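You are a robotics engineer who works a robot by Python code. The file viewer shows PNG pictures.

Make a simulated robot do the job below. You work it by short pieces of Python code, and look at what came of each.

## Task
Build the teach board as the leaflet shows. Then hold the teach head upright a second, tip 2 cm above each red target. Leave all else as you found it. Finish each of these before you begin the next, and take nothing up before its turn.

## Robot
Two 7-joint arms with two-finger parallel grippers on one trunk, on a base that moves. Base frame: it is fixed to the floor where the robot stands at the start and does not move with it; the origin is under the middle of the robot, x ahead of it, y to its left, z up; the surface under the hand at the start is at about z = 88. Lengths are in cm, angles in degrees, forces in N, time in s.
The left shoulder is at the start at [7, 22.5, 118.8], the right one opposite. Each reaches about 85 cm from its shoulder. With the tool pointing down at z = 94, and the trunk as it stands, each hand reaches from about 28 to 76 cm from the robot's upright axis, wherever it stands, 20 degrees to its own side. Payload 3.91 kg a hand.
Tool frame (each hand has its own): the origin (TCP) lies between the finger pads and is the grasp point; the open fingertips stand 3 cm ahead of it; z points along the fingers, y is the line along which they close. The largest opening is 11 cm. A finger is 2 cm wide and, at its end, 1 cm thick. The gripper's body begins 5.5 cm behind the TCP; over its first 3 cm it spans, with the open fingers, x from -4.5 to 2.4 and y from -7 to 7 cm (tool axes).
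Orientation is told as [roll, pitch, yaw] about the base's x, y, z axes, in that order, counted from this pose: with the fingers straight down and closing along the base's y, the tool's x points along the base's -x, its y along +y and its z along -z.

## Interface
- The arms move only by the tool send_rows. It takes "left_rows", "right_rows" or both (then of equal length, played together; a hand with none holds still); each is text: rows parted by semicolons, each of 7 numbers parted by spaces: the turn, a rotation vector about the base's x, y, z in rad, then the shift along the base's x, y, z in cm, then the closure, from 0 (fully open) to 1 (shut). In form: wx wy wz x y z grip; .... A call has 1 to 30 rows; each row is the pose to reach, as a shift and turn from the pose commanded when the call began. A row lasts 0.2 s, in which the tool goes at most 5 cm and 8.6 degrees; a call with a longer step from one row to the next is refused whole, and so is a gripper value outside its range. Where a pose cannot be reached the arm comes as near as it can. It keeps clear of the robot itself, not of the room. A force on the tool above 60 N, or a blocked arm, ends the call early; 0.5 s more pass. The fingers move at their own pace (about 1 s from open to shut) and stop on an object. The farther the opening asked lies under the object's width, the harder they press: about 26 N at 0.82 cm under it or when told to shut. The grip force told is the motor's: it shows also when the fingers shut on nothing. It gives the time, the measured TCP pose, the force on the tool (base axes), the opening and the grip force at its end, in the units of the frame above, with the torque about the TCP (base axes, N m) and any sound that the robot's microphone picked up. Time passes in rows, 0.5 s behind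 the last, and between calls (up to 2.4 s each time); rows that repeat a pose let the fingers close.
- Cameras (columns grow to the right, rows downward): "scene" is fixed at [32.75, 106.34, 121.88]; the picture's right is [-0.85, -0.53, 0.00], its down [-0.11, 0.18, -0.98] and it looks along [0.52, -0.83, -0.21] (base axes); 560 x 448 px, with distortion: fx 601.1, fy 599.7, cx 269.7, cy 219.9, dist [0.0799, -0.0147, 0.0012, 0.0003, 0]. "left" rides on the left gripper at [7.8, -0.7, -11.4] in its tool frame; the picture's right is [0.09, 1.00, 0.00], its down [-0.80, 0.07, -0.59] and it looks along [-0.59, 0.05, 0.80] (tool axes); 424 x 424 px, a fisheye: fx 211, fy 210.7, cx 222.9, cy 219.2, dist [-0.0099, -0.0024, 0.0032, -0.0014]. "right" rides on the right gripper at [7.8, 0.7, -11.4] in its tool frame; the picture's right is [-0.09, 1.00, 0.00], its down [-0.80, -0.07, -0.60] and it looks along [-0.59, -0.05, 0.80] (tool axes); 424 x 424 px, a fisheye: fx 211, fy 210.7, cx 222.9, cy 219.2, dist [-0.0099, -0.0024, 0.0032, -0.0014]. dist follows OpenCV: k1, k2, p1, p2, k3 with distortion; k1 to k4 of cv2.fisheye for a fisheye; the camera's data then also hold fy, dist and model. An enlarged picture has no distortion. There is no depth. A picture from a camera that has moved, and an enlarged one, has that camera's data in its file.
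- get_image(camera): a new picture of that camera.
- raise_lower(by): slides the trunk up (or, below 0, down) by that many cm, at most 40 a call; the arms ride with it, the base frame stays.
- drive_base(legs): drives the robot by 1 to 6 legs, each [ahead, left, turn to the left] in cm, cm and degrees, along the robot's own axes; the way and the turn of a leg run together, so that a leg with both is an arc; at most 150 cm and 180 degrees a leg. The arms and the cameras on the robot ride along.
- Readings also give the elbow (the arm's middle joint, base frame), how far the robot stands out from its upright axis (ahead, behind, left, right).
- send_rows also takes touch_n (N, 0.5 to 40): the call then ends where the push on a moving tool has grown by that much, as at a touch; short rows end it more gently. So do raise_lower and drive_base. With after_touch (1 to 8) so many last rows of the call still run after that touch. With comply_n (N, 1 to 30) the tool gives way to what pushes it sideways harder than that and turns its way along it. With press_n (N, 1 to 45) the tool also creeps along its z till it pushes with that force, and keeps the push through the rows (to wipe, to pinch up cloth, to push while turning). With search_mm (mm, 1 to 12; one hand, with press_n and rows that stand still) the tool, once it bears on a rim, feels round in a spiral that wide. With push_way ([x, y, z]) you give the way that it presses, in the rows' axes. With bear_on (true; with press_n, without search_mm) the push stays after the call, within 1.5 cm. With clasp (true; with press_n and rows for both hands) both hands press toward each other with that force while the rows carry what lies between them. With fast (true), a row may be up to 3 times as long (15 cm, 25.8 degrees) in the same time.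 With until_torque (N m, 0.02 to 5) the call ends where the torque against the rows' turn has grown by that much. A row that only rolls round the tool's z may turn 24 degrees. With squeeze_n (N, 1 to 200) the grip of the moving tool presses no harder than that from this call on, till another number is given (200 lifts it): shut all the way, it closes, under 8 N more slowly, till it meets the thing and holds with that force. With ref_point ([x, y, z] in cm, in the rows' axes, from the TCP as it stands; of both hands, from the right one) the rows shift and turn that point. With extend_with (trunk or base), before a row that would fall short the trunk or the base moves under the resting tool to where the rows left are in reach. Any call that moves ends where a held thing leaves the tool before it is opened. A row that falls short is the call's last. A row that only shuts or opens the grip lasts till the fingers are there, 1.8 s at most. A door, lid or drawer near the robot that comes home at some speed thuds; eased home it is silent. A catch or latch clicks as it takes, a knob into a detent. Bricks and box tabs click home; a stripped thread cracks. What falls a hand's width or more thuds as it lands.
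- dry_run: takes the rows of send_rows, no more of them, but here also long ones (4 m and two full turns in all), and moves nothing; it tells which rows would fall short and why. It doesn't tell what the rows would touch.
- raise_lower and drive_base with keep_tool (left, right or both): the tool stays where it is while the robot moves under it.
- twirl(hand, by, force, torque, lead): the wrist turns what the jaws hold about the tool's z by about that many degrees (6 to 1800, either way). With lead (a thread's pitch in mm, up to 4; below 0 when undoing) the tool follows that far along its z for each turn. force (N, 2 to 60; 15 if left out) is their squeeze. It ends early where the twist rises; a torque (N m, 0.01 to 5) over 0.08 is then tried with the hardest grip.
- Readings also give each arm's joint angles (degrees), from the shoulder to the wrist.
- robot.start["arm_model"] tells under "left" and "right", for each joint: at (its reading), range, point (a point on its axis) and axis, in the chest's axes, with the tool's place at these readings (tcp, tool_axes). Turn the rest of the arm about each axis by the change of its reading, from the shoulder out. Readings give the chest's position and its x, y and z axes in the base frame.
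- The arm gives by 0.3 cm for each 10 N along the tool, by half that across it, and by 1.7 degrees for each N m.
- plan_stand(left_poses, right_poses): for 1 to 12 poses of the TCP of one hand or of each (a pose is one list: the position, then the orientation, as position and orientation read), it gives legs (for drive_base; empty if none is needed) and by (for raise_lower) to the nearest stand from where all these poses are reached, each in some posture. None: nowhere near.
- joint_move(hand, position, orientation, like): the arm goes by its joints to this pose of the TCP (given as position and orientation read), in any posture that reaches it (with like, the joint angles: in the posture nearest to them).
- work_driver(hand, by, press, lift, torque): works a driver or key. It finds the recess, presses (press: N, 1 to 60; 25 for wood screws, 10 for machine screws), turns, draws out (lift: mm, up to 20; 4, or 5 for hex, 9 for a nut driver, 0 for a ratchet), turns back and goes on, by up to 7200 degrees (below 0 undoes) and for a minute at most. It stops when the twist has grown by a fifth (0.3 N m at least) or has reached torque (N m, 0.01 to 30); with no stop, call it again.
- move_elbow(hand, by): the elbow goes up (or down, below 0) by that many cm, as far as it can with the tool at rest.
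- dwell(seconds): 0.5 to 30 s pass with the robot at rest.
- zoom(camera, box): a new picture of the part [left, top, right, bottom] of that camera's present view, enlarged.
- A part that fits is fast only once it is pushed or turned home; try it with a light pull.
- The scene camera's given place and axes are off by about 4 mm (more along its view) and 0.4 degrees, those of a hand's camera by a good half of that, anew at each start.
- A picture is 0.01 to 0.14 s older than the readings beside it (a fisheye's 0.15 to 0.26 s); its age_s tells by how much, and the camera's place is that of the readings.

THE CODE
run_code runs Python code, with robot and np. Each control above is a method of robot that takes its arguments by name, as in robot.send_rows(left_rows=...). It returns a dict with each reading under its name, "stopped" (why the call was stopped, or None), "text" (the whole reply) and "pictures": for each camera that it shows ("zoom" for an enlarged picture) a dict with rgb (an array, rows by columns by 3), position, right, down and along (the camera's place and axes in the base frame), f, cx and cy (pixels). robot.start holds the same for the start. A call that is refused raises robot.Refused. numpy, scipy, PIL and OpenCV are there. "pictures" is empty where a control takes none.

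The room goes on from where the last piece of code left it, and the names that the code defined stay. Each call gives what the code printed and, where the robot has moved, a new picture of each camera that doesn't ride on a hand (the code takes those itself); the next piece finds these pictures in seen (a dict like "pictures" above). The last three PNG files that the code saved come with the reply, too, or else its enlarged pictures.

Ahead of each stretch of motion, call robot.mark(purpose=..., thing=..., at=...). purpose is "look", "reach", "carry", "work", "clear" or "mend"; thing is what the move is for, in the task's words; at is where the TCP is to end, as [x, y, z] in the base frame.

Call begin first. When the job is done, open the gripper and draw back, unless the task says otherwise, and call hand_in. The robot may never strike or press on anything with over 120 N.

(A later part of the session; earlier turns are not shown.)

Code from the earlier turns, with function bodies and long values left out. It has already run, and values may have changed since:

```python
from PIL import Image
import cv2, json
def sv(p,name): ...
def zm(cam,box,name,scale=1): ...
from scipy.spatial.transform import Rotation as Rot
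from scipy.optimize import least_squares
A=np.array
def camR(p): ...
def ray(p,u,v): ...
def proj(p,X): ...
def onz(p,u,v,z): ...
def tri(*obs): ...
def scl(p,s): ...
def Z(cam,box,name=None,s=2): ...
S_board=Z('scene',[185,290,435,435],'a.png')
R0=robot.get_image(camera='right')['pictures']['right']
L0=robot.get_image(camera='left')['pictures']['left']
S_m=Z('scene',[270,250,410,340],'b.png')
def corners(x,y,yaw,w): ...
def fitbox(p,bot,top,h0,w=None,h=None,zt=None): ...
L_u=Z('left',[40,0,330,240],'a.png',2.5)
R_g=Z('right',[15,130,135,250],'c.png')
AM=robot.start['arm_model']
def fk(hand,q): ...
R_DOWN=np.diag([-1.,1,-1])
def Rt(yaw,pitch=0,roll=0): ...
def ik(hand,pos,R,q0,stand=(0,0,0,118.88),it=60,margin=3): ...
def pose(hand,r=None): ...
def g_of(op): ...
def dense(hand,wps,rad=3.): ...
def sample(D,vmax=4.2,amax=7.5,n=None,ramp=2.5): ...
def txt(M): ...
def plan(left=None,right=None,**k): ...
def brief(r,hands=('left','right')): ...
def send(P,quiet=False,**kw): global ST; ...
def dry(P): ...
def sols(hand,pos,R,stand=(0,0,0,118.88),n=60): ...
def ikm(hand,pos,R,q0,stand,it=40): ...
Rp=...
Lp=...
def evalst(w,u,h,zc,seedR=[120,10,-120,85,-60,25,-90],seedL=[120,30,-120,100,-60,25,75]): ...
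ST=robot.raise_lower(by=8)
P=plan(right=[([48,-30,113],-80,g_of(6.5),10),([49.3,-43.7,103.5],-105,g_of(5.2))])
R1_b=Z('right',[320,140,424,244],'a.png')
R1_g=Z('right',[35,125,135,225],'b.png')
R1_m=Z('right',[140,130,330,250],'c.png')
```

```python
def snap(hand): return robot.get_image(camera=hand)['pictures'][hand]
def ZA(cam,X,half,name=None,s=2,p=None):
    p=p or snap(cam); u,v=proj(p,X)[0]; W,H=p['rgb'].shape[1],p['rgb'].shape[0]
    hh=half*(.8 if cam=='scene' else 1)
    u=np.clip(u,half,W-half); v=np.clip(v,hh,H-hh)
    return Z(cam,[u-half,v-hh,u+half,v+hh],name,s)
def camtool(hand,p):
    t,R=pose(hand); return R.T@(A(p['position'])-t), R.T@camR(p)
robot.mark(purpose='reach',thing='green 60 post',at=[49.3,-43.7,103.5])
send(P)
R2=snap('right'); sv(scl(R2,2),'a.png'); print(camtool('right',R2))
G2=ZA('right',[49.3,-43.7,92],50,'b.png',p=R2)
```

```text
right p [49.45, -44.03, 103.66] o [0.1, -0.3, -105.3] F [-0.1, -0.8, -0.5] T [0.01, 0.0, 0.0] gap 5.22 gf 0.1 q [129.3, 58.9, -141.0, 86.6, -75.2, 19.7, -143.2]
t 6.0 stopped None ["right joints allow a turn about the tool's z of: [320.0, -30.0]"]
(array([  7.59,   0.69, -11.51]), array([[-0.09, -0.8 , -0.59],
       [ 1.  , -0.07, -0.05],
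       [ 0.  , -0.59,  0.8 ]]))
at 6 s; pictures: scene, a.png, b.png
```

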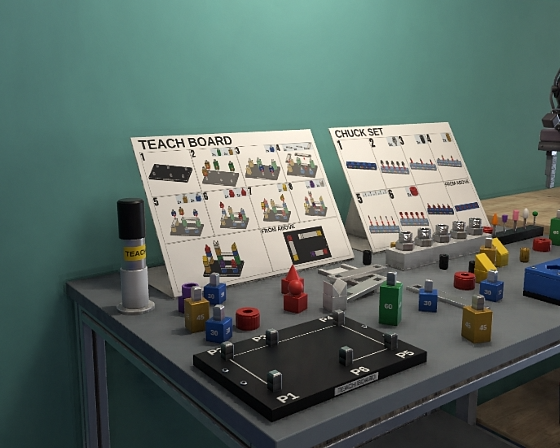

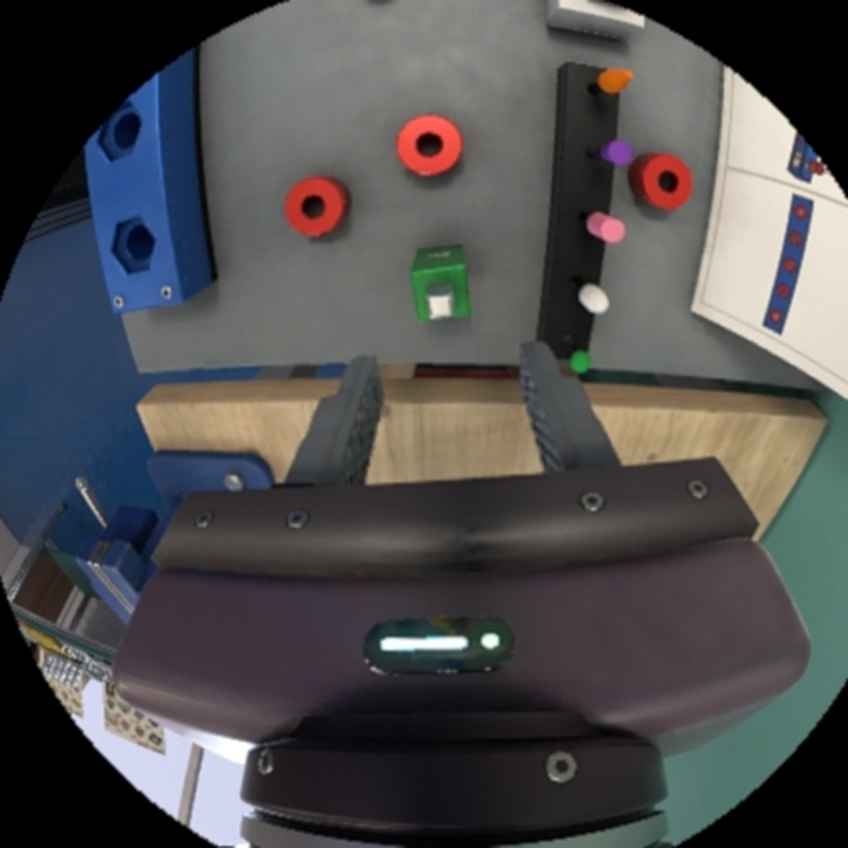

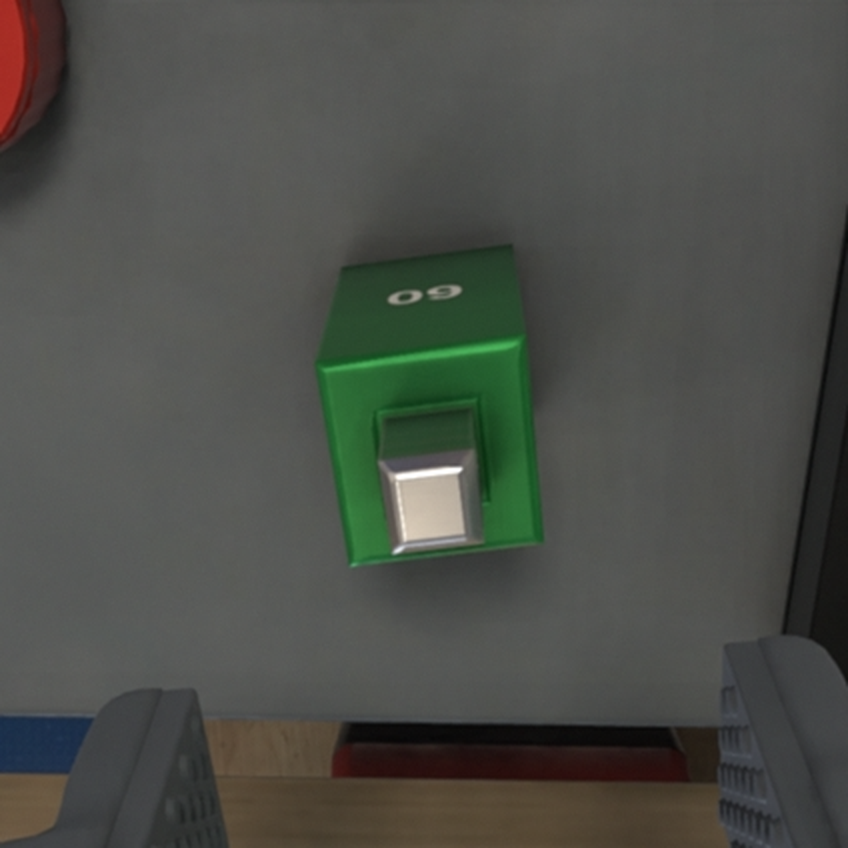

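```python
print(fitbox(G2,[(341,267),(513,244)],[(317,364),(525,336),(544,544),(349,567)],6))
print(fitbox(G2,[(341,267),(513,244)],[(317,364),(525,336),(544,544),(349,567)],6,w=2.8,h=5.95))
print(tri((G2,430,505),(R_g,325,505)),tri((G2,430,505),(R1_g,324,513)))
Sg=Z('scene',[490,150,560,250],'a.png'); print(Sg['rgb'].shape)
NOM={'right':(A([7.8,.7,-11.4]),None),'left':(A([7.8,-.7,-11.4]),None)}
def intool(hand,p,pos=None):
    q=dict(p); t,R=pose(hand); c,Rc=camtool(hand,p)
    q['position']=NOM[hand][0] if pos is None else pos
    Rc=NOM[hand][1] if NOM[hand][1] is not None else Rc
    q['right'],q['down'],q['along']=Rc[:,0],Rc[:,1],Rc[:,2]; return q
print(camtool('right',R2)[1].round(4).tolist())
F2=Z('right',[165,150,295,280],'b.png')
q=intool('right',G2); print(onz(q,195,689,3),onz(q,724,645,3))
```

```text
(array([ 49.68, -42.87, -13.45,   2.83,   6.1 ]), np.float64(1.2911890232839949))
(array([ 49.67, -42.89, -13.48,   3.  ,   6.  ]), np.float64(3.1297733315397283))
(array([ 49.32, -43.15,  95.48]), [0.2802912345331914, 0.2802912345331921]) (array([ 49.35, -43.26,  95.04]), [0.19460555933015522, 0.1946055593301587])
(890, 1120, 3)
[[-0.088, -0.8011, -0.5921], [0.9961, -0.0702, -0.0531], [0.001, -0.5945, 0.8041]]
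[ 1.33 -2.53  3.  ] [1.34 2.93 3.  ]
at 6 s; pictures: a.png, b.png
```

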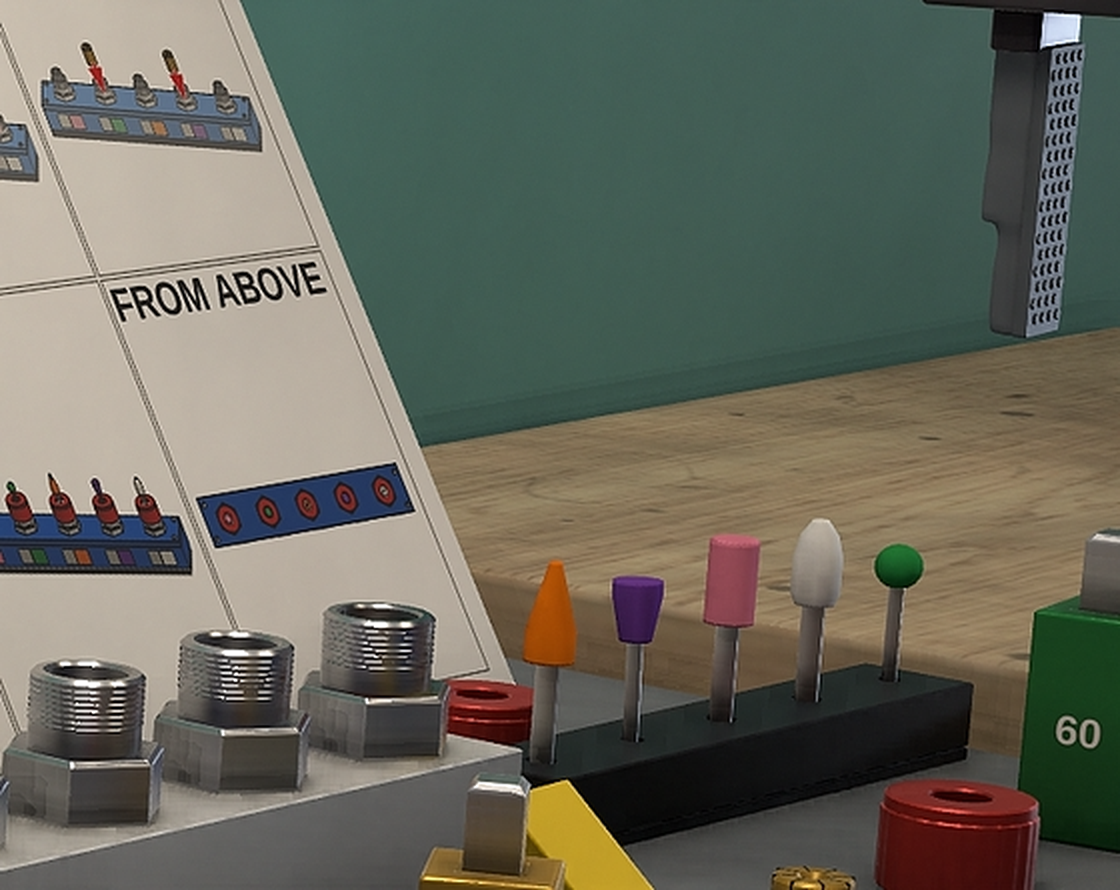

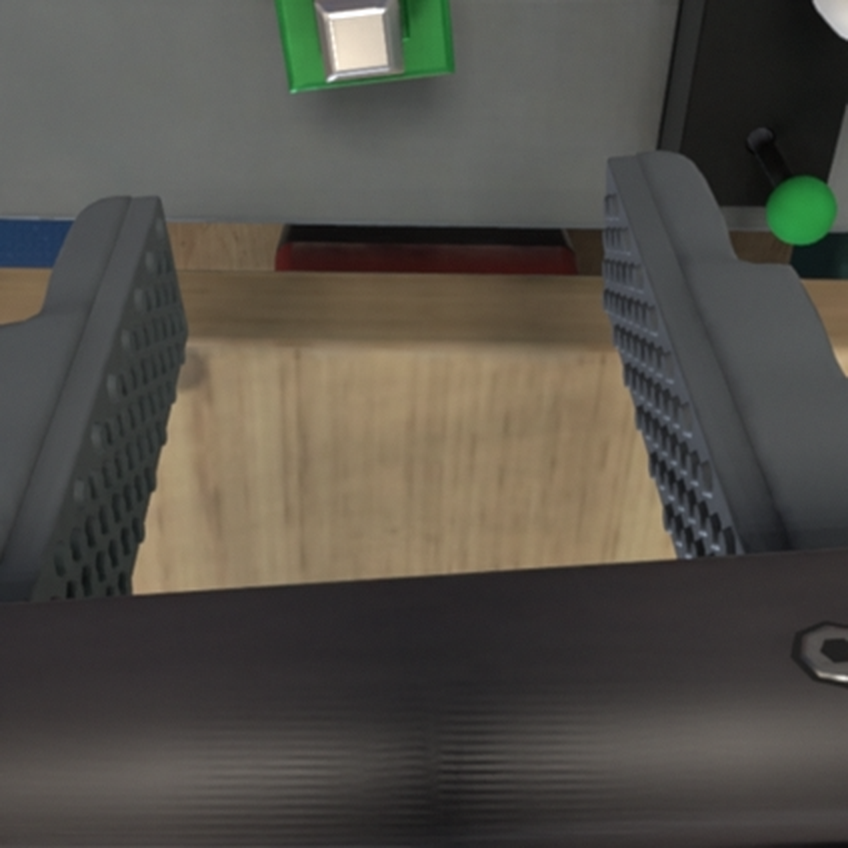

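```python
NOM['right']=(A([7.8,.7,-11.4]),camtool('right',R2)[1])
q=intool('right',F2)
for uv in [(160,196),(187,340),(608,158),(604,305)]: print(onz(q,*uv,3))
# size-based distance to the post
for zt in (87.6,87.9,88.2):
    v,e=fitbox(G2,[(341,267),(513,244)],[(317,364),(525,336),(544,544),(349,567)],6,zt=zt); print(zt,v,e)
for p_,r_ in ((R0,robot.start),):
    t,R=pose('right',r_); print(R.T@(p_['position']-t))
t,R=pose('left',robot.start); print(R.T@(L0['position']-t), (R.T@camR(L0)).round(4).tolist())
L2=snap('left'); print(camtool('left',L2))
print(ST['left_position'],ST['right_position'])
```

```text
[ 1.34 -2.52  3.  ]
[-0.73 -2.56  3.  ]
[1.35 2.93 3.  ]
[-0.68  2.92  3.  ]
87.6 [ 49.65 -42.94 -13.45   2.86   6.17] 1.2911890803194503
87.9 [ 49.68 -42.87 -13.45   2.83   6.1 ] 1.2911890232839949
88.2 [ 49.71 -42.8  -13.45   2.8    6.04] 1.291189037166618
[  7.67   0.62 -11.3 ]
[  7.68  -0.53 -11.6 ] [[0.0888, -0.8017, -0.5911], [0.9961, 0.0719, 0.0521], [0.0008, -0.5934, 0.8049]]
(array([  7.66,  -0.68, -11.52]), array([[ 0.09, -0.8 , -0.59],
       [ 1.  ,  0.07,  0.05],
       [-0.  , -0.59,  0.8 ]]))
[35.02, 37.16, 128.06] [49.45, -44.03, 103.66]
at 6 s; pictures: none, as the robot has not moved
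```

```python
ZT=88.0
MOUNT={'right':[A([7.42,.51,-11.25]),NOM['right'][1]],'left':[A([7.67,-.6,-11.5]),camtool('left',L2)[1]]}
def cal(hand,p,r=None):
    t,R=pose(hand,r); q=dict(p); q['position']=t+R@MOUNT[hand][0]; Rc=R@MOUNT[hand][1]
    q['right'],q['down'],q['along']=Rc[:,0],Rc[:,1],Rc[:,2]; q['tcp']=(t,R); return q
def toolcam(hand,p):
    q=dict(p); q['position']=MOUNT[hand][0]; Rc=MOUNT[hand][1]
    q['right'],q['down'],q['along']=Rc[:,0],Rc[:,1],Rc[:,2]; return q
v,e=fitbox(cal('right',G2),[(341,267),(513,244)],[(317,364),(525,336),(544,544),(349,567)],6); print(v,e)
tg=[v[0],v[1],ZT+2+3]; yaw=v[2]-90
P=plan(right=[([v[0],v[1],100.5],yaw,None,1.5),(tg,yaw,None)],vmax=3)
P['right']=np.r_[P['right'],[np.r_[P['right'][-1][:6],1.]]]
dry(P)
robot.mark(purpose='reach',thing='green 60 post',at=tg)
send(P); print(tg,yaw)
H1=Z('right',[160,130,290,260],'a.png'); S1=Z('scene',[490,170,560,260],'b.png')
```

```text
[ 49.5  -42.91 -13.45   2.79   6.02] 1.2911890480591512
8 rows: every row is in reach
right p [49.2, -43.0, 93.06] o [0.0, 0.0, -103.2] F [-0.8, 0.1, -0.2] T [0.02, -0.02, 0.0] gap 2.77 gf 26.1 q [107.0, 61.0, -129.1, 84.2, -66.6, 10.5, -144.1]
t 8.9 stopped None ["right joints allow a turn about the tool's z of: [320.0, -30.0]"]
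[np.float64(49.49666211734335), np.float64(-42.90665592572681), 93.0] -103.45469512230942
at 9 s; pictures: scene, a.png, b.png
```

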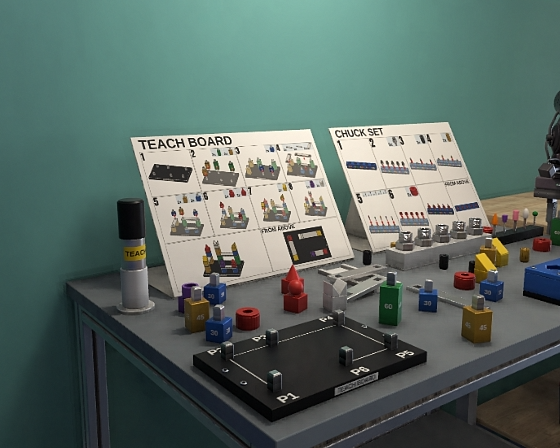

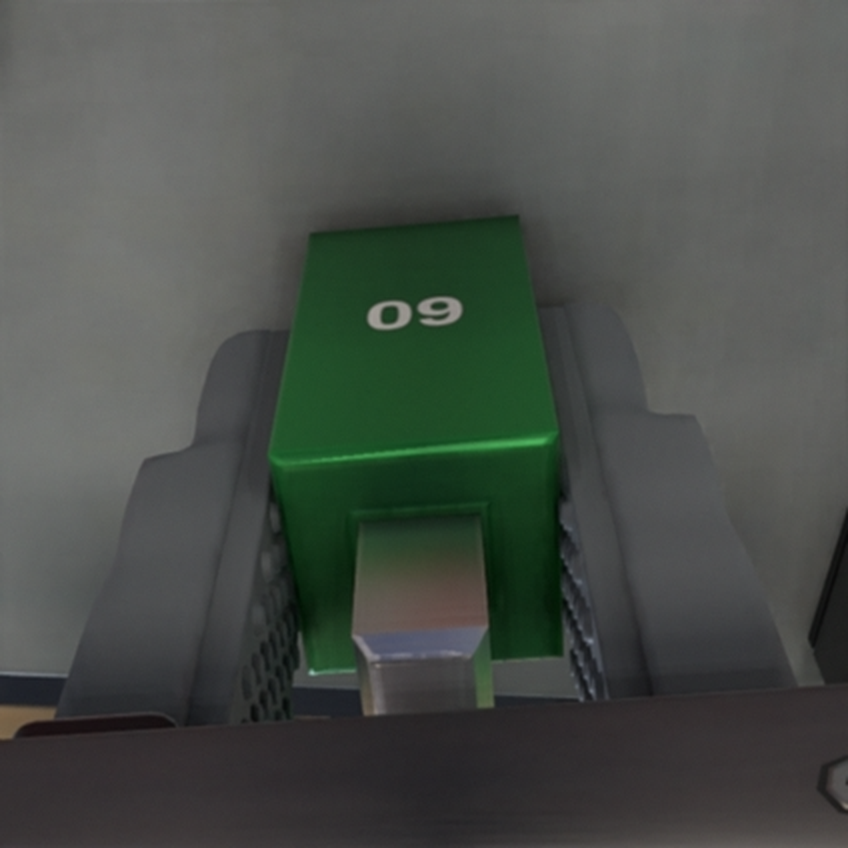

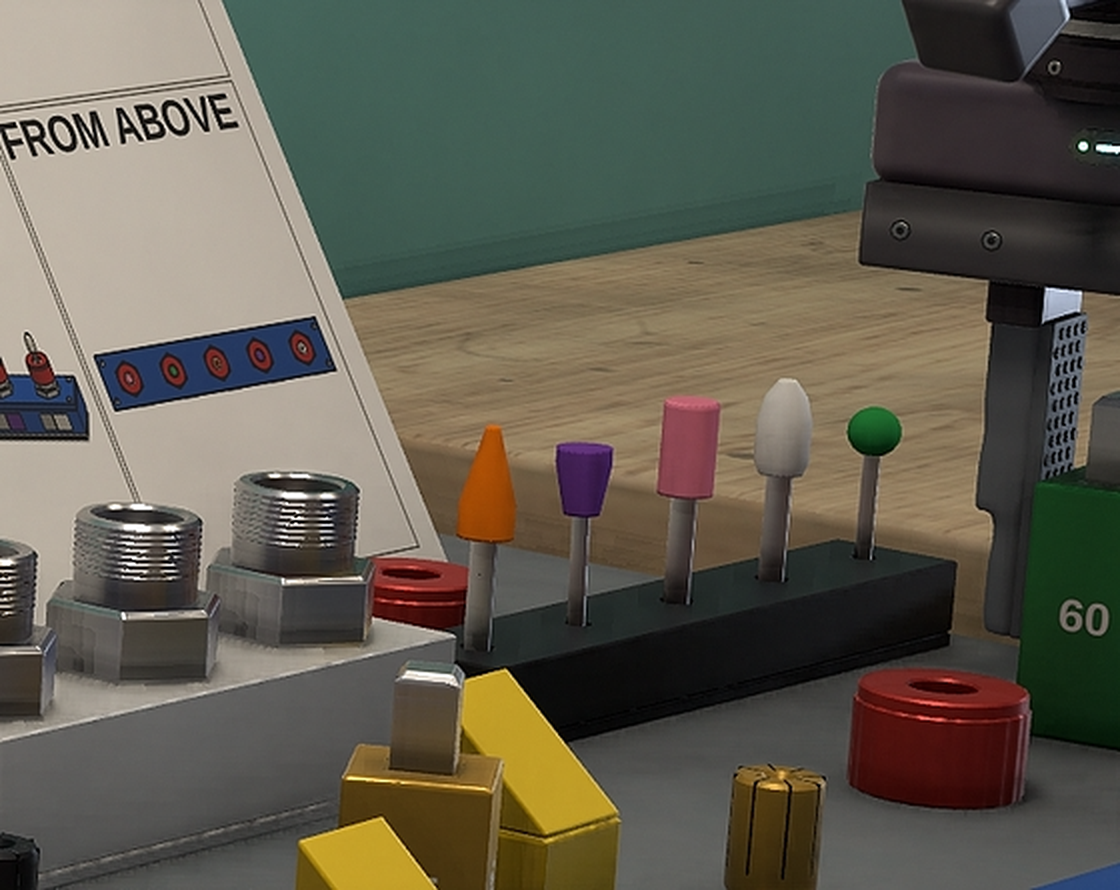

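```python
from scipy.ndimage import map_coordinates, gaussian_filter
def upcam(hand,p):   # camera in a frame with origin TCP, z up, as for yaw 0
    q=dict(p); q['position']=R_DOWN@MOUNT[hand][0]; Rc=R_DOWN@MOUNT[hand][1]
    q['right'],q['down'],q['along']=Rc[:,0],Rc[:,1],Rc[:,2]; return q
def box_edges(lx,ly,z0,z1,cx=0,cy=0):
    c=[(lx/2,ly/2),(-lx/2,ly/2),(-lx/2,-ly/2),(lx/2,-ly/2)]; n=[(0,1,0),(-1,0,0),(0,-1,0),(1,0,0)]; E=[]
    c=[(a+cx,b+cy) for a,b in c]
    for i in range(4):
        j=(i+1)%4
        E.append(((*c[i],z0),(*c[j],z0),n[i],(0,0,-1),'bot'))
        E.append(((*c[i],z1),(*c[j],z1),n[i],(0,0,1),'top'))
        E.append(((*c[j],z0),(*c[j],z1),n[i],n[j],'ver'))
    return E
def place(v):
    R=Rot.from_euler('xyz',[v[4],v[5],v[3]],degrees=True).as_matrix(); return R,A(v[:3])
def vis_pts(p,E,v,step=.12,inner=.4):
    R,t=place(v); o=R.T@(A(p['position'])-t); out=[]
    for a,b,n1,n2,tag in E:
        a=A(a,float);b=A(b,float); d=o-(a+b)/2; d/=np.linalg.norm(d); f1,f2=A(n1)@d,A(n2)@d
        if max(f1,f2)<=0.02: continue
        w=1. if min(f1,f2)<0 else inner
        if w==0: continue
        L=np.linalg.norm(b-a); m=min(.2,.15*L)
        for s in np.linspace(m,L-m,max(3,min(30,int(L/step)))): out.append((*(a+(b-a)*s/L),*((b-a)/L),w))
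    return A(out)
def efit(pics,E,v0,free=(0,1,3),rs=(14,7,4,3),mask=None,inner=.4,sig=1.2):
    if isinstance(pics,dict): pics=[pics]
    v=np.r_[A(v0,float),np.zeros(6-len(v0))]; free=list(free)
    ims=[gaussian_filter(np.sqrt(p['rgb'].astype(float))*16,(sig,sig,0)) for p in pics]
    for r in rs:
        M=[]; R,t=place(v)
        for p,im in zip(pics,ims):
            Q=vis_pts(p,E,v,inner=inner); X=Q[:,:3]@R.T+t; u=proj(p,X); d=proj(p,X+.01*Q[:,3:6]@R.T)-u; d/=np.linalg.norm(d,axis=1)[:,None]; n=np.c_[-d[:,1],d[:,0]]
            s=np.arange(-r-1,r+1.01,.5); G=u[:,None,:]+s[None,:,None]*n[:,None,:]
            I=sum(np.stack([map_coordinates(im[:,:,c],[G[...,1]+k*d[:,1:2],G[...,0]+k*d[:,0:1]],order=1,mode='nearest') for c in range(3)],-1) for k in (-2,0,2))/3
            D=I[:,2:]-I[:,:-2]; Dm=D.mean(-1,keepdims=True); g=np.sqrt((Dm[...,0]**2)+6*((D-Dm)**2).sum(-1)); s=s[1:-1]
            k=(g*np.exp(-(s/(1.5*r))**2)).argmax(1); gm=g[np.arange(len(k)),k]
            ok=(gm>.8)&(k>0)&(k<len(s)-1)&(u[:,0]>3)&(u[:,1]>3)&(u[:,0]<im.shape[1]-3)&(u[:,1]<im.shape[0]-3)
            if mask: ok&=mask(p,X,u)
            M.append((p,Q[ok,:3],(u+s[k][:,None]*n)[ok],n[ok],(Q[:,6]*np.minimum(1,gm/3))[ok]))
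        def f(x):
            w=v.copy(); w[free]=x; R,t=place(w)
            return np.concatenate([((proj(p,Q@R.T+t)-m)*n).sum(1)*wt for p,Q,m,n,wt in M])
        s_=least_squares(f,v[free],loss='cauchy',f_scale=max(1,r/4)); v[free]=s_.x
    res=np.abs(s_.fun); return v,(len(res),round(float(np.median(res)),2),round(float((res<1.5).mean()),2))
def draw(p,items,name,crop=None):
    im=np.ascontiguousarray(p['rgb']).astype(np.uint8).copy()
    for E,v in items:
        v=np.r_[A(v,float),np.zeros(6-len(v))]; R,t=place(v); Q=vis_pts(p,E,v)
        for u in proj(p,Q[:,:3]@R.T+t): cv2.circle(im,(int(round(u[0]*8)),int(round(u[1]*8))),9,(255,0,255),-1,cv2.LINE_AA,3)
    if name: Image.fromarray(im).save(name)
    return im
W=2.8
def post(h): return box_edges(W,W,0,h)
q=upcam('right',H1)
v,e=efit(q,post(6),[0,0,-5,0],free=(0,1,2,3)); print(v,e); draw(q,[(post(6),v)],'a.png')
print(efit(q,post(6),v,free=(0,1,2,3,5)))
print(onz(L_u,832,188,0),onz(L_u,668,5,0),onz(L_u,795,247,0))
print('edge',onz(R1_b,0,170,88),onz(R1_b,657,403,88),onz(R1_m,440,3,88))
```

```text
[-0.08 -0.01 -5.01 -0.83  0.    0.  ] (157, 0.42, 0.89)
(array([-0.01,  0.  , -5.25, -0.12,  0.  , -0.11]), (165, 0.48, 0.9))
[-23.27 130.85   0.  ] [-46.57  65.46   0.  ] [-10.01 128.18   0.  ]
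edge [44.66 18.91 88.  ] [60.61 60.22 88.  ] [38.42  3.16 88.  ]
at 9 s; pictures: a.png
```

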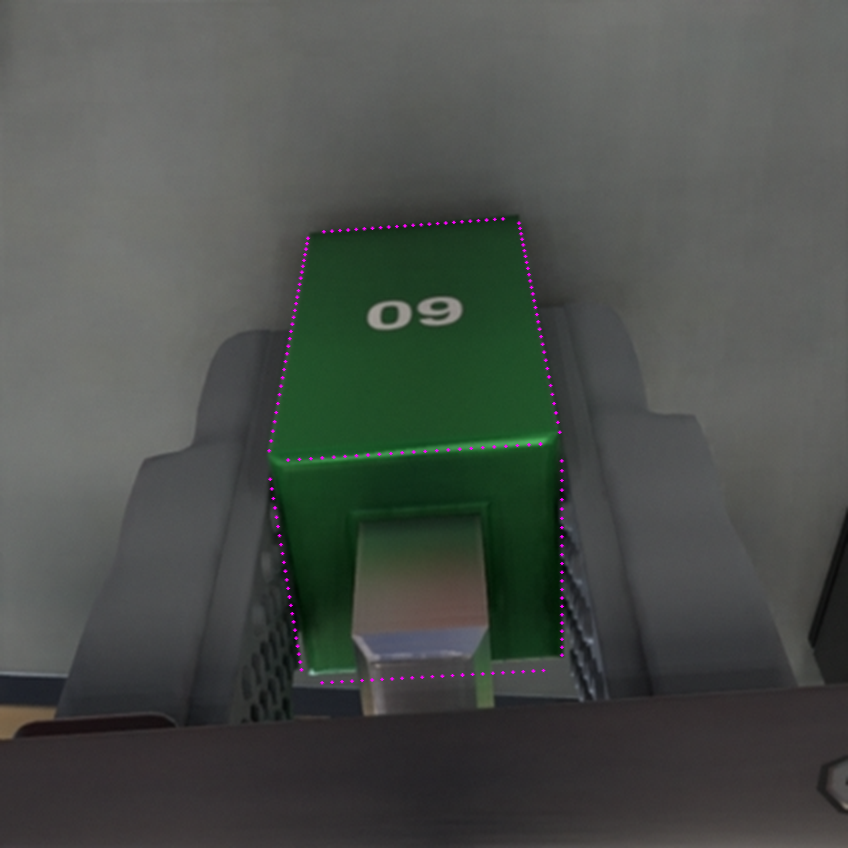

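```python
BEV=.1
def vis_pts(p,E,v,step=.12,inner=.4):
    R,t=place(v); o=R.T@(A(p['position'])-t); out=[]
    for e in E:
        a,b,n1,n2,tag=e[:5]; r=e[5] if len(e)>5 else BEV
        a=A(a,float);b=A(b,float); n1=A(n1,float); n2=A(n2,float); d=o-(a+b)/2; d/=np.linalg.norm(d); f1,f2=n1@d,n2@d
        if max(f1,f2)<=0.02: continue
        L=np.linalg.norm(b-a); tdir=(b-a)/L
        if min(f1,f2)<0:
            w=1.; ns=np.cross(tdir,d); ns/=np.linalg.norm(ns); ns*=np.sign(ns@(n1+n2))
        else: w=inner; ns=(n1+n2)/np.linalg.norm(n1+n2)
        if w==0: continue
        off=-r*(n1+n2)/(1+n1@n2)+r*ns; m=min(.25,.15*L)
        for s in np.linspace(m,L-m,max(3,min(30,int(L/step)))): out.append((*(a+tdir*s+off),*tdir,w))
    return A(out)
for BEV in (0.04,.07,.1,.14):
    v,e=efit(q,post(6),[0,0,-5.1,0],free=(0,1,2,3),rs=(20,10,5,3)); 
    v2,e2=efit(cal('right',G2,{'right_position':[49.45,-44.03,103.66],'right_orientation':[.1,-.3,-105.3]}),post(6),[49.5,-42.9,88,-13.5],free=(0,1,2,3))
    v3,e3=efit(S_m,post(6),[63.09,24.09,87.9,8],free=(0,1,2,3))
    print(BEV,v,e,v2,e2,v3,e3)
BEV=.1
v,e=efit(q,post(6),[0,0,-5.1,0],free=(0,1,2,3),rs=(20,10,5,3));draw(q,[(post(6),v)],'a.png')
v3,e3=efit(S_m,post(6),[63.09,24.09,87.9,8],free=(0,1,2,3)); draw(S_m,[(post(6),v3)],'b.png')
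```

```text
0.04 [-0.02  0.   -5.25 -0.21  0.    0.  ] (162, 0.52, 0.98) [ 49.49 -42.89  87.96 -13.64   0.     0.  ] (169, 0.24, 0.97) [63.86 22.   87.    7.29  0.    0.  ] (227, 0.49, 0.98)
0.07 [-0.05  0.   -5.22 -0.2   0.    0.  ] (163, 0.52, 0.93) [ 49.49 -42.87  88.02 -13.59   0.     0.  ] (169, 0.23, 0.96) [63.75 22.3  87.12  7.31  0.    0.  ] (227, 0.45, 0.96)
0.1 [-0.07  0.   -5.18 -0.19  0.    0.  ] (164, 0.53, 0.94) [ 49.5  -42.86  88.08 -13.57   0.     0.  ] (175, 0.46, 0.93) [63.64 22.58 87.23  7.31  0.    0.  ] (227, 0.47, 0.97)
0.14 [-0.1   0.   -5.12 -0.14  0.    0.  ] (165, 0.5, 0.9) [ 49.5  -42.84  88.16 -13.51   0.     0.  ] (175, 0.49, 0.93) [63.52 22.93 87.36  7.29  0.    0.  ] (227, 0.48, 0.97)
at 9 s; pictures: a.png, b.png
```

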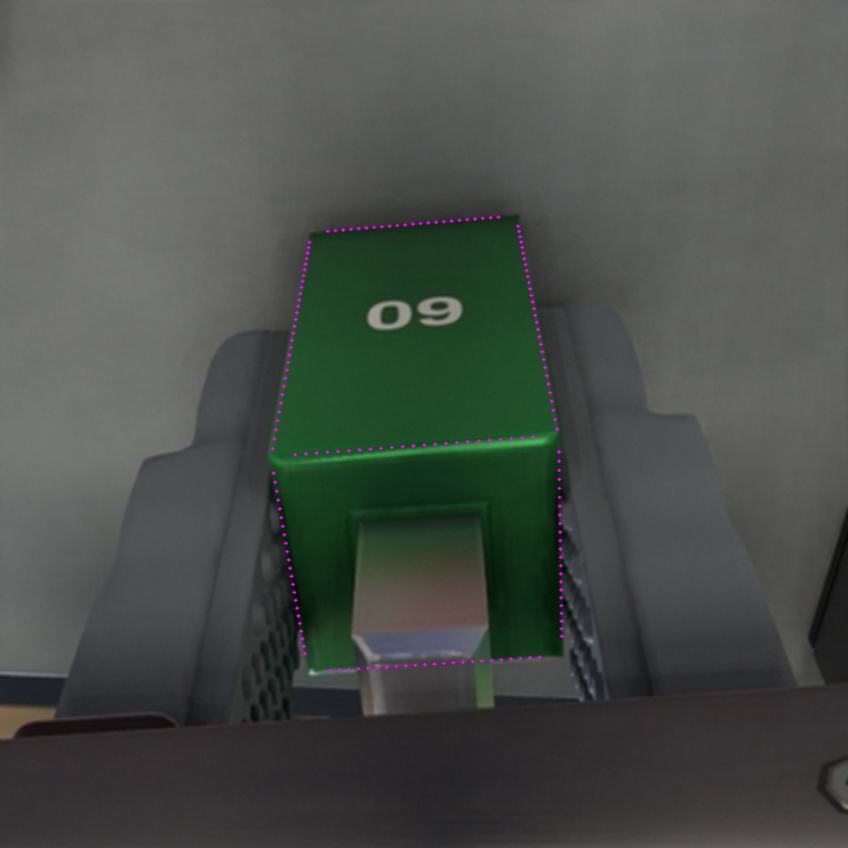

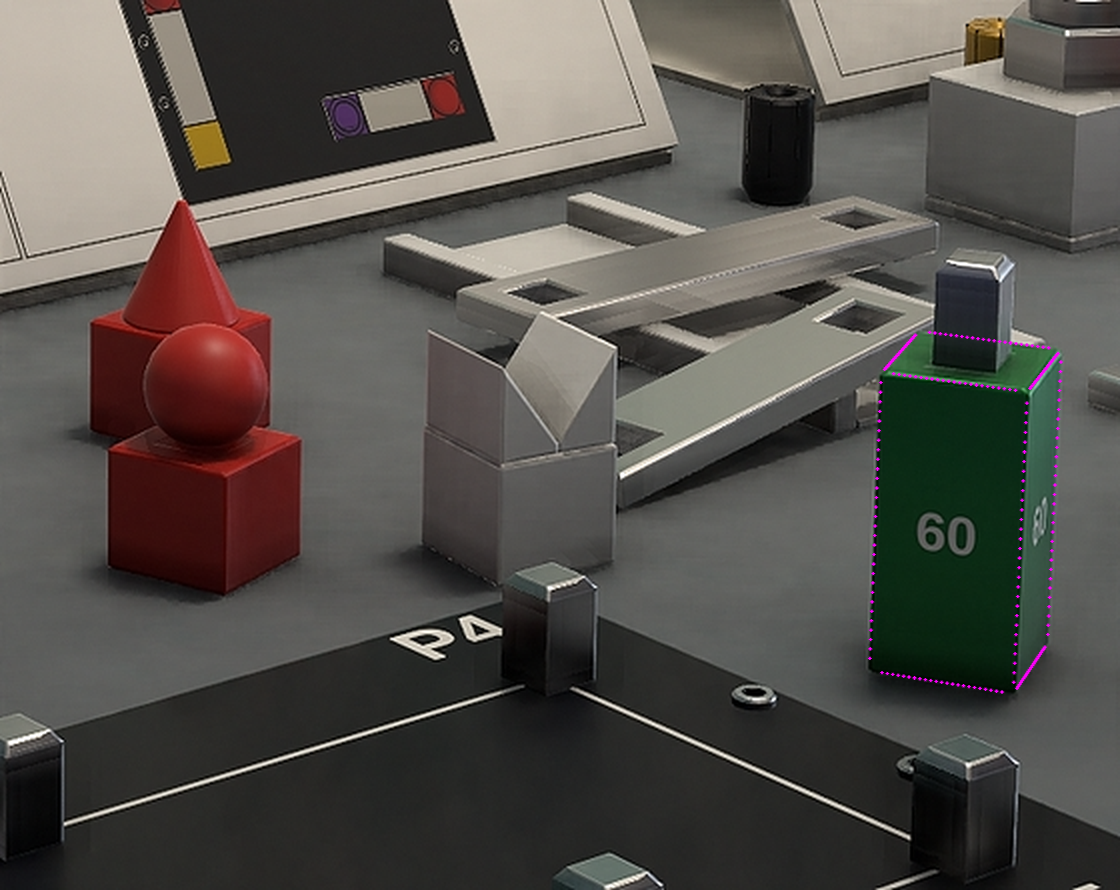

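```python
BEV=.08; HELD=v.copy()
P4=tri((S_board,690,273),(R1_b,163,562)); print(P4); P4=P4[0]
sx,sy,sh=26.6,49.8,-21.2
th=np.radians(sh); Mx=A([[np.sin(th),-(1-np.cos(th))],[1-np.cos(th),np.sin(th)]])/th
leg=np.linalg.solve(Mx,[sx,sy]); print(leg)
rel=Rot.from_euler('z',-sh,degrees=True).apply([P4[0]-sx,P4[1]-sy,0]); print(rel)
p0,_=pose('right')
P=plan(right=[([p0[0],p0[1],103.5],-103.3,None,4),([rel[0],rel[1],103.5],-90,None)])
dry(P)
```

```text
(array([67.57, 32.36, 91.23]), [0.1515986889909565, 0.15159868899093973])
[17.08 54.15]
[44.5  -1.45  0.  ]
15 rows: every row is in reach
at 9 s; pictures: scene
```

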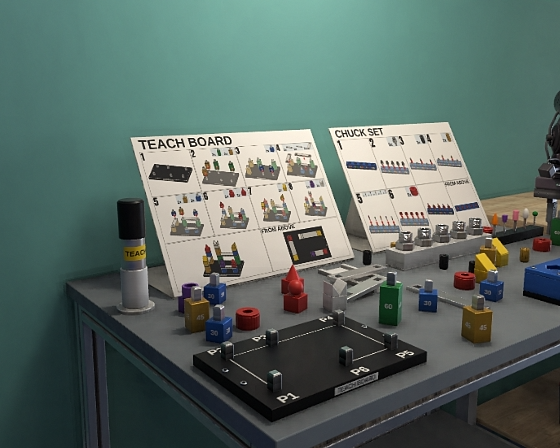

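```python
robot.mark(purpose='carry',thing='green 60 post',at=[P4[0],P4[1],103.5])
send(P)
R3=cal('right',snap('right')); R3_m=cal('right',Z('right',[110,40,330,240],'a.png')); R3_b=cal('right',Z('right',[200,0,340,110],'b.png'))
ST=robot.drive_base(legs=[[leg[0],leg[1],sh]]); brief(ST); print(ST['robot x, y, heading'],ST['chest position'],ST['stands out'])
R4=cal('right',snap('right')); sv(scl(R4,2),'c.png')
```

```text
right p [44.36, -1.32, 103.49] o [-0.1, -0.1, -90.0] F [-0.1, -0.1, -0.8] T [0.04, 0.0, 0.02] gap 2.77 gf 26.1 q [113.7, 13.4, -111.9, 100.0, -70.2, 19.8, -94.4]
t 13.0 stopped None ["right joints allow a turn about the tool's z of: [270.0, -100.0]"]
left p [73.38, 69.99, 128.01] o [-0.2, 0.0, -22.5] F [0.2, -0.8, -0.4] T [-0.03, -0.01, -0.02] gap 10.98 gf 0.2 q [10.0, 143.9, 8.5, 111.7, -84.0, 56.6, 114.3]
right p [67.44, 30.47, 103.54] o [0.0, 0.0, -112.3] F [-0.6, 0.1, -1.2] T [-0.02, 0.04, 0.01] gap 2.77 gf 26.2 q [113.7, 13.4, -111.9, 100.0, -70.0, 19.8, -94.3]
t 17.0 stopped None []
[26.48, 49.1, -22.3] [27.15, 48.69, 126.9] [50.2, 26.5, 47.8, 33.8]
at 17 s; pictures: scene, a.png, b.png, c.png
```

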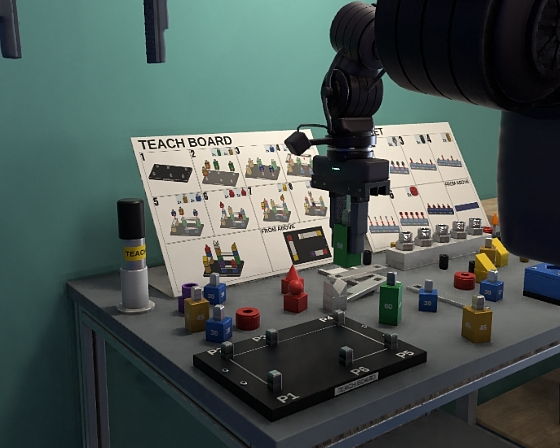

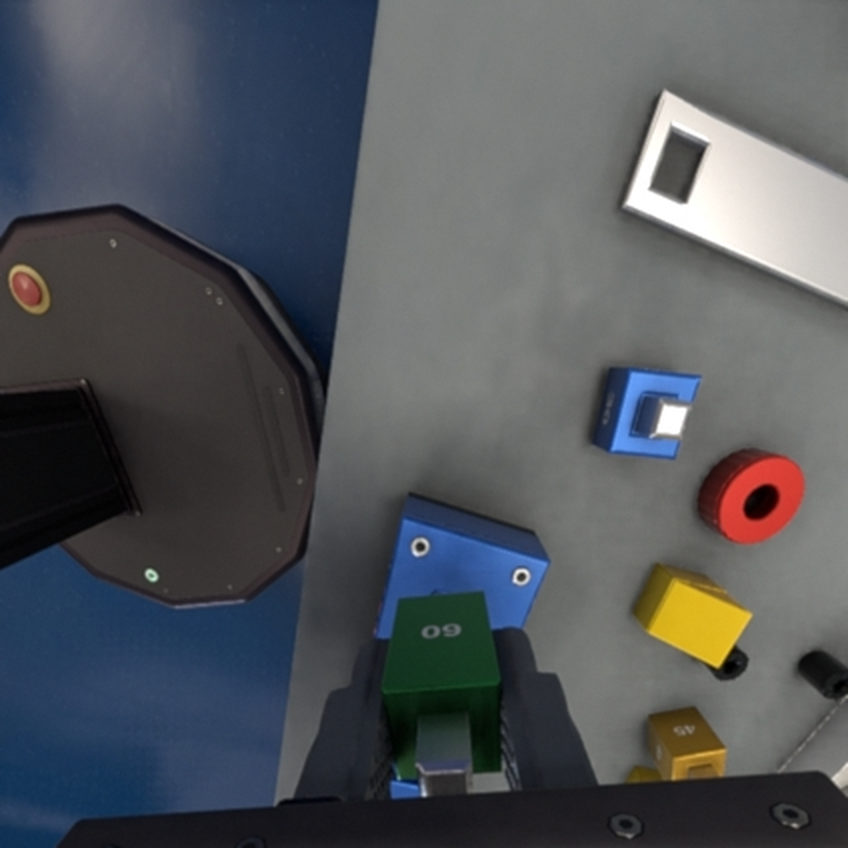

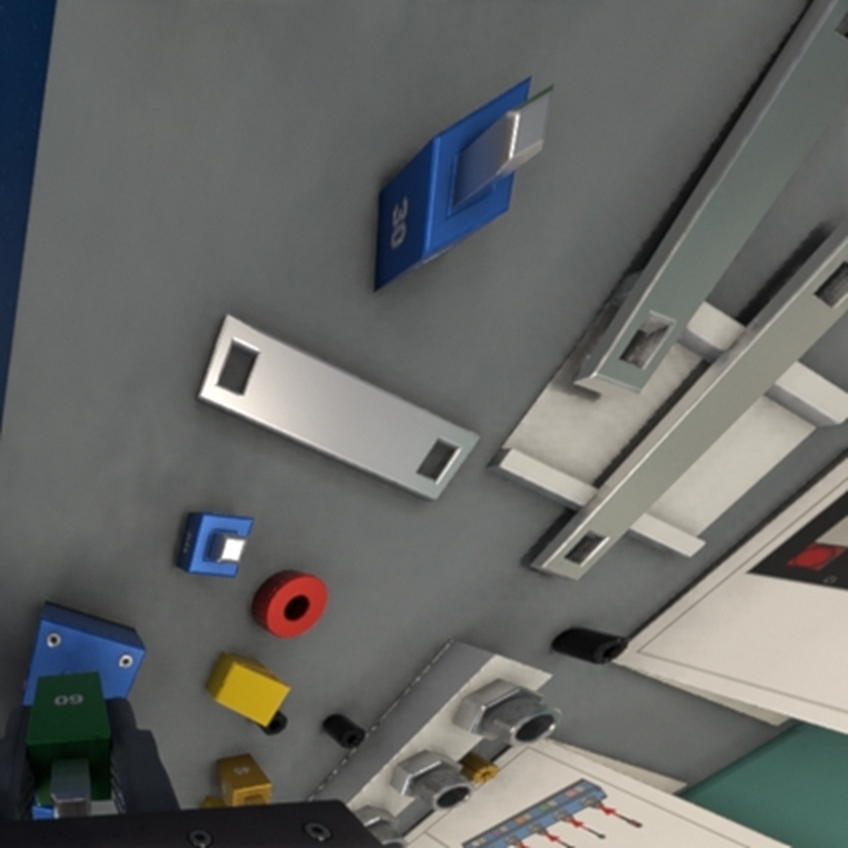

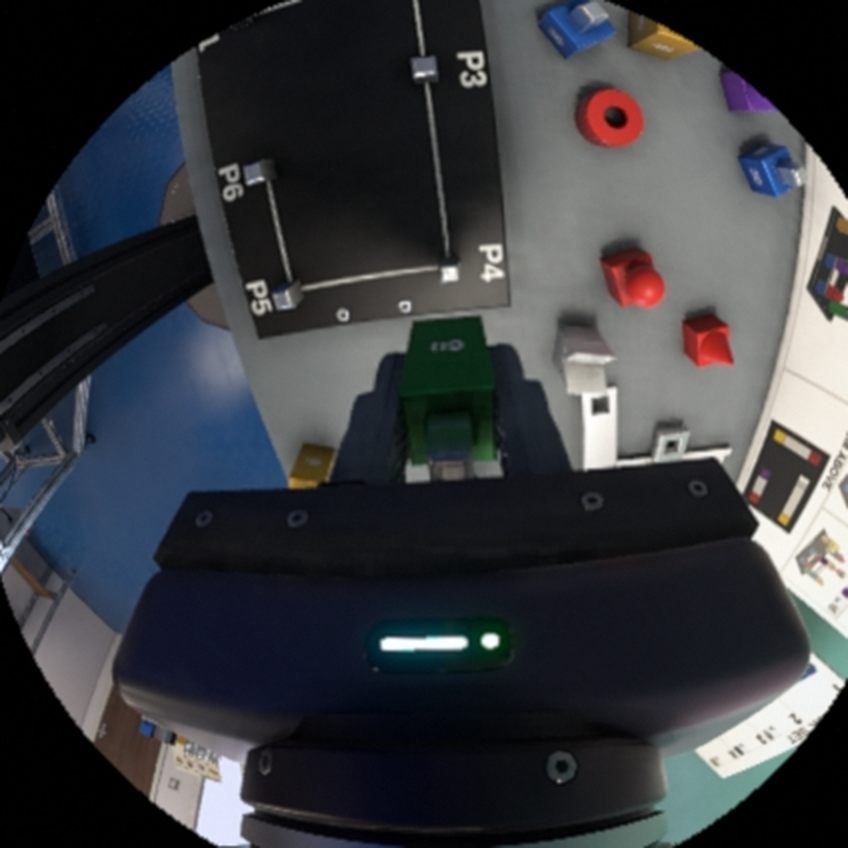

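```python
ST4=ST
R4_a=cal('right',Z('right',[170,95,270,195],'a.png')); R4_b=cal('right',Z('right',[100,70,210,180],'b.png')); R4_c=cal('right',Z('right',[165,0,265,100],'c.png'))
R4_d=cal('right',Z('right',[265,110,385,230])); R4_e=cal('right',Z('right',[265,0,405,110])); R4_f=cal('right',Z('right',[90,0,200,100]))
S4=Z('scene',[295,190,405,335])
```

```text
at 17 s; pictures: a.png, b.png, c.png
```

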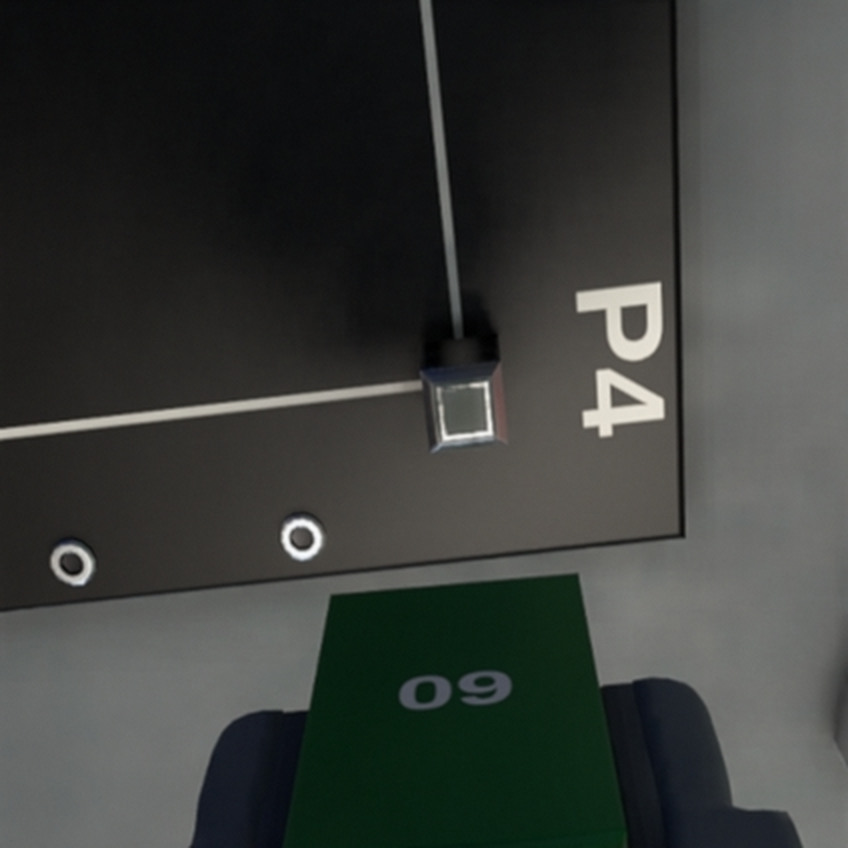

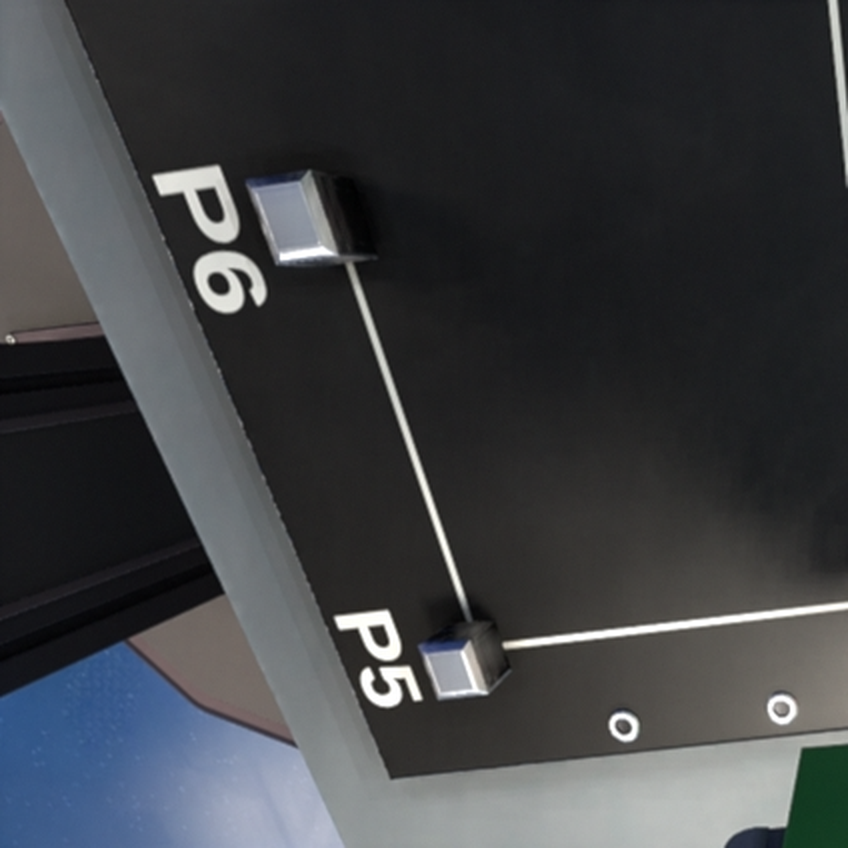

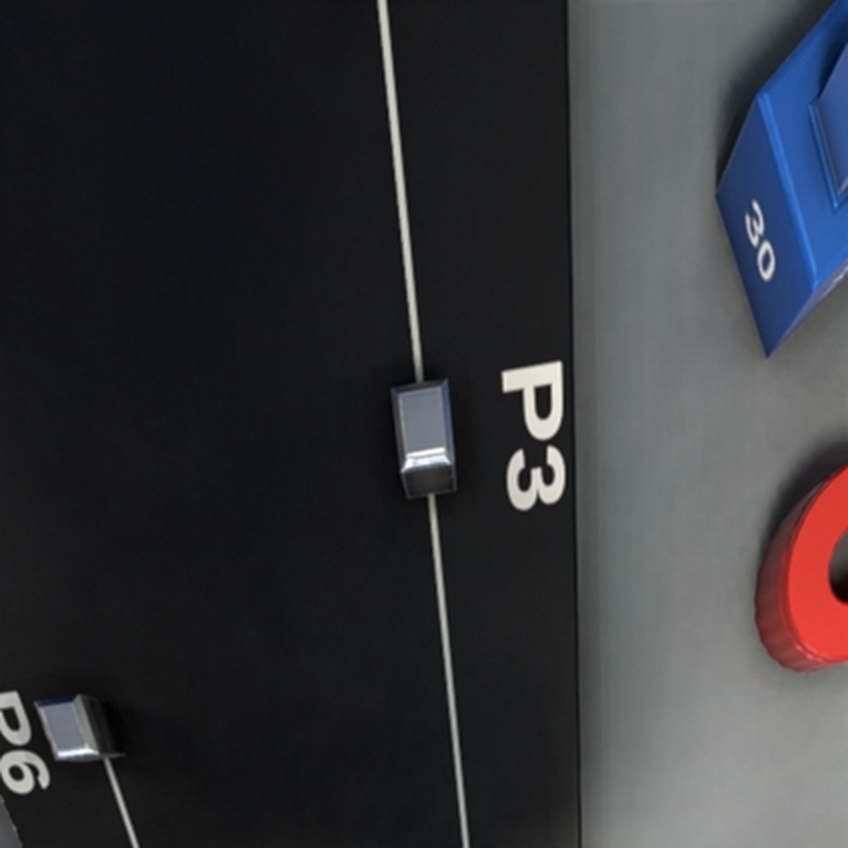

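```python
Sa=Z('scene',[185,325,295,425],'a.png'); Sb=Z('scene',[320,300,435,392],'b.png')
S4=Z('scene',[300,205,390,277],'c.png')
for nm,p,uv in [('P4',R4_a,(465,410)),('P5',R4_b,(447,674)),('P6',R4_b,(286,217)),('P3',R4_c,(423,421))]:
    print(nm,onz(p,*uv,91.4))
```

```text
P4 [68.23 31.83 91.4 ]
P5 [58.71 35.47 91.4 ]
P6 [61.67 43.   91.4 ]
P3 [72.58 43.17 91.4 ]
at 17 s; pictures: a.png, b.png, c.png
```

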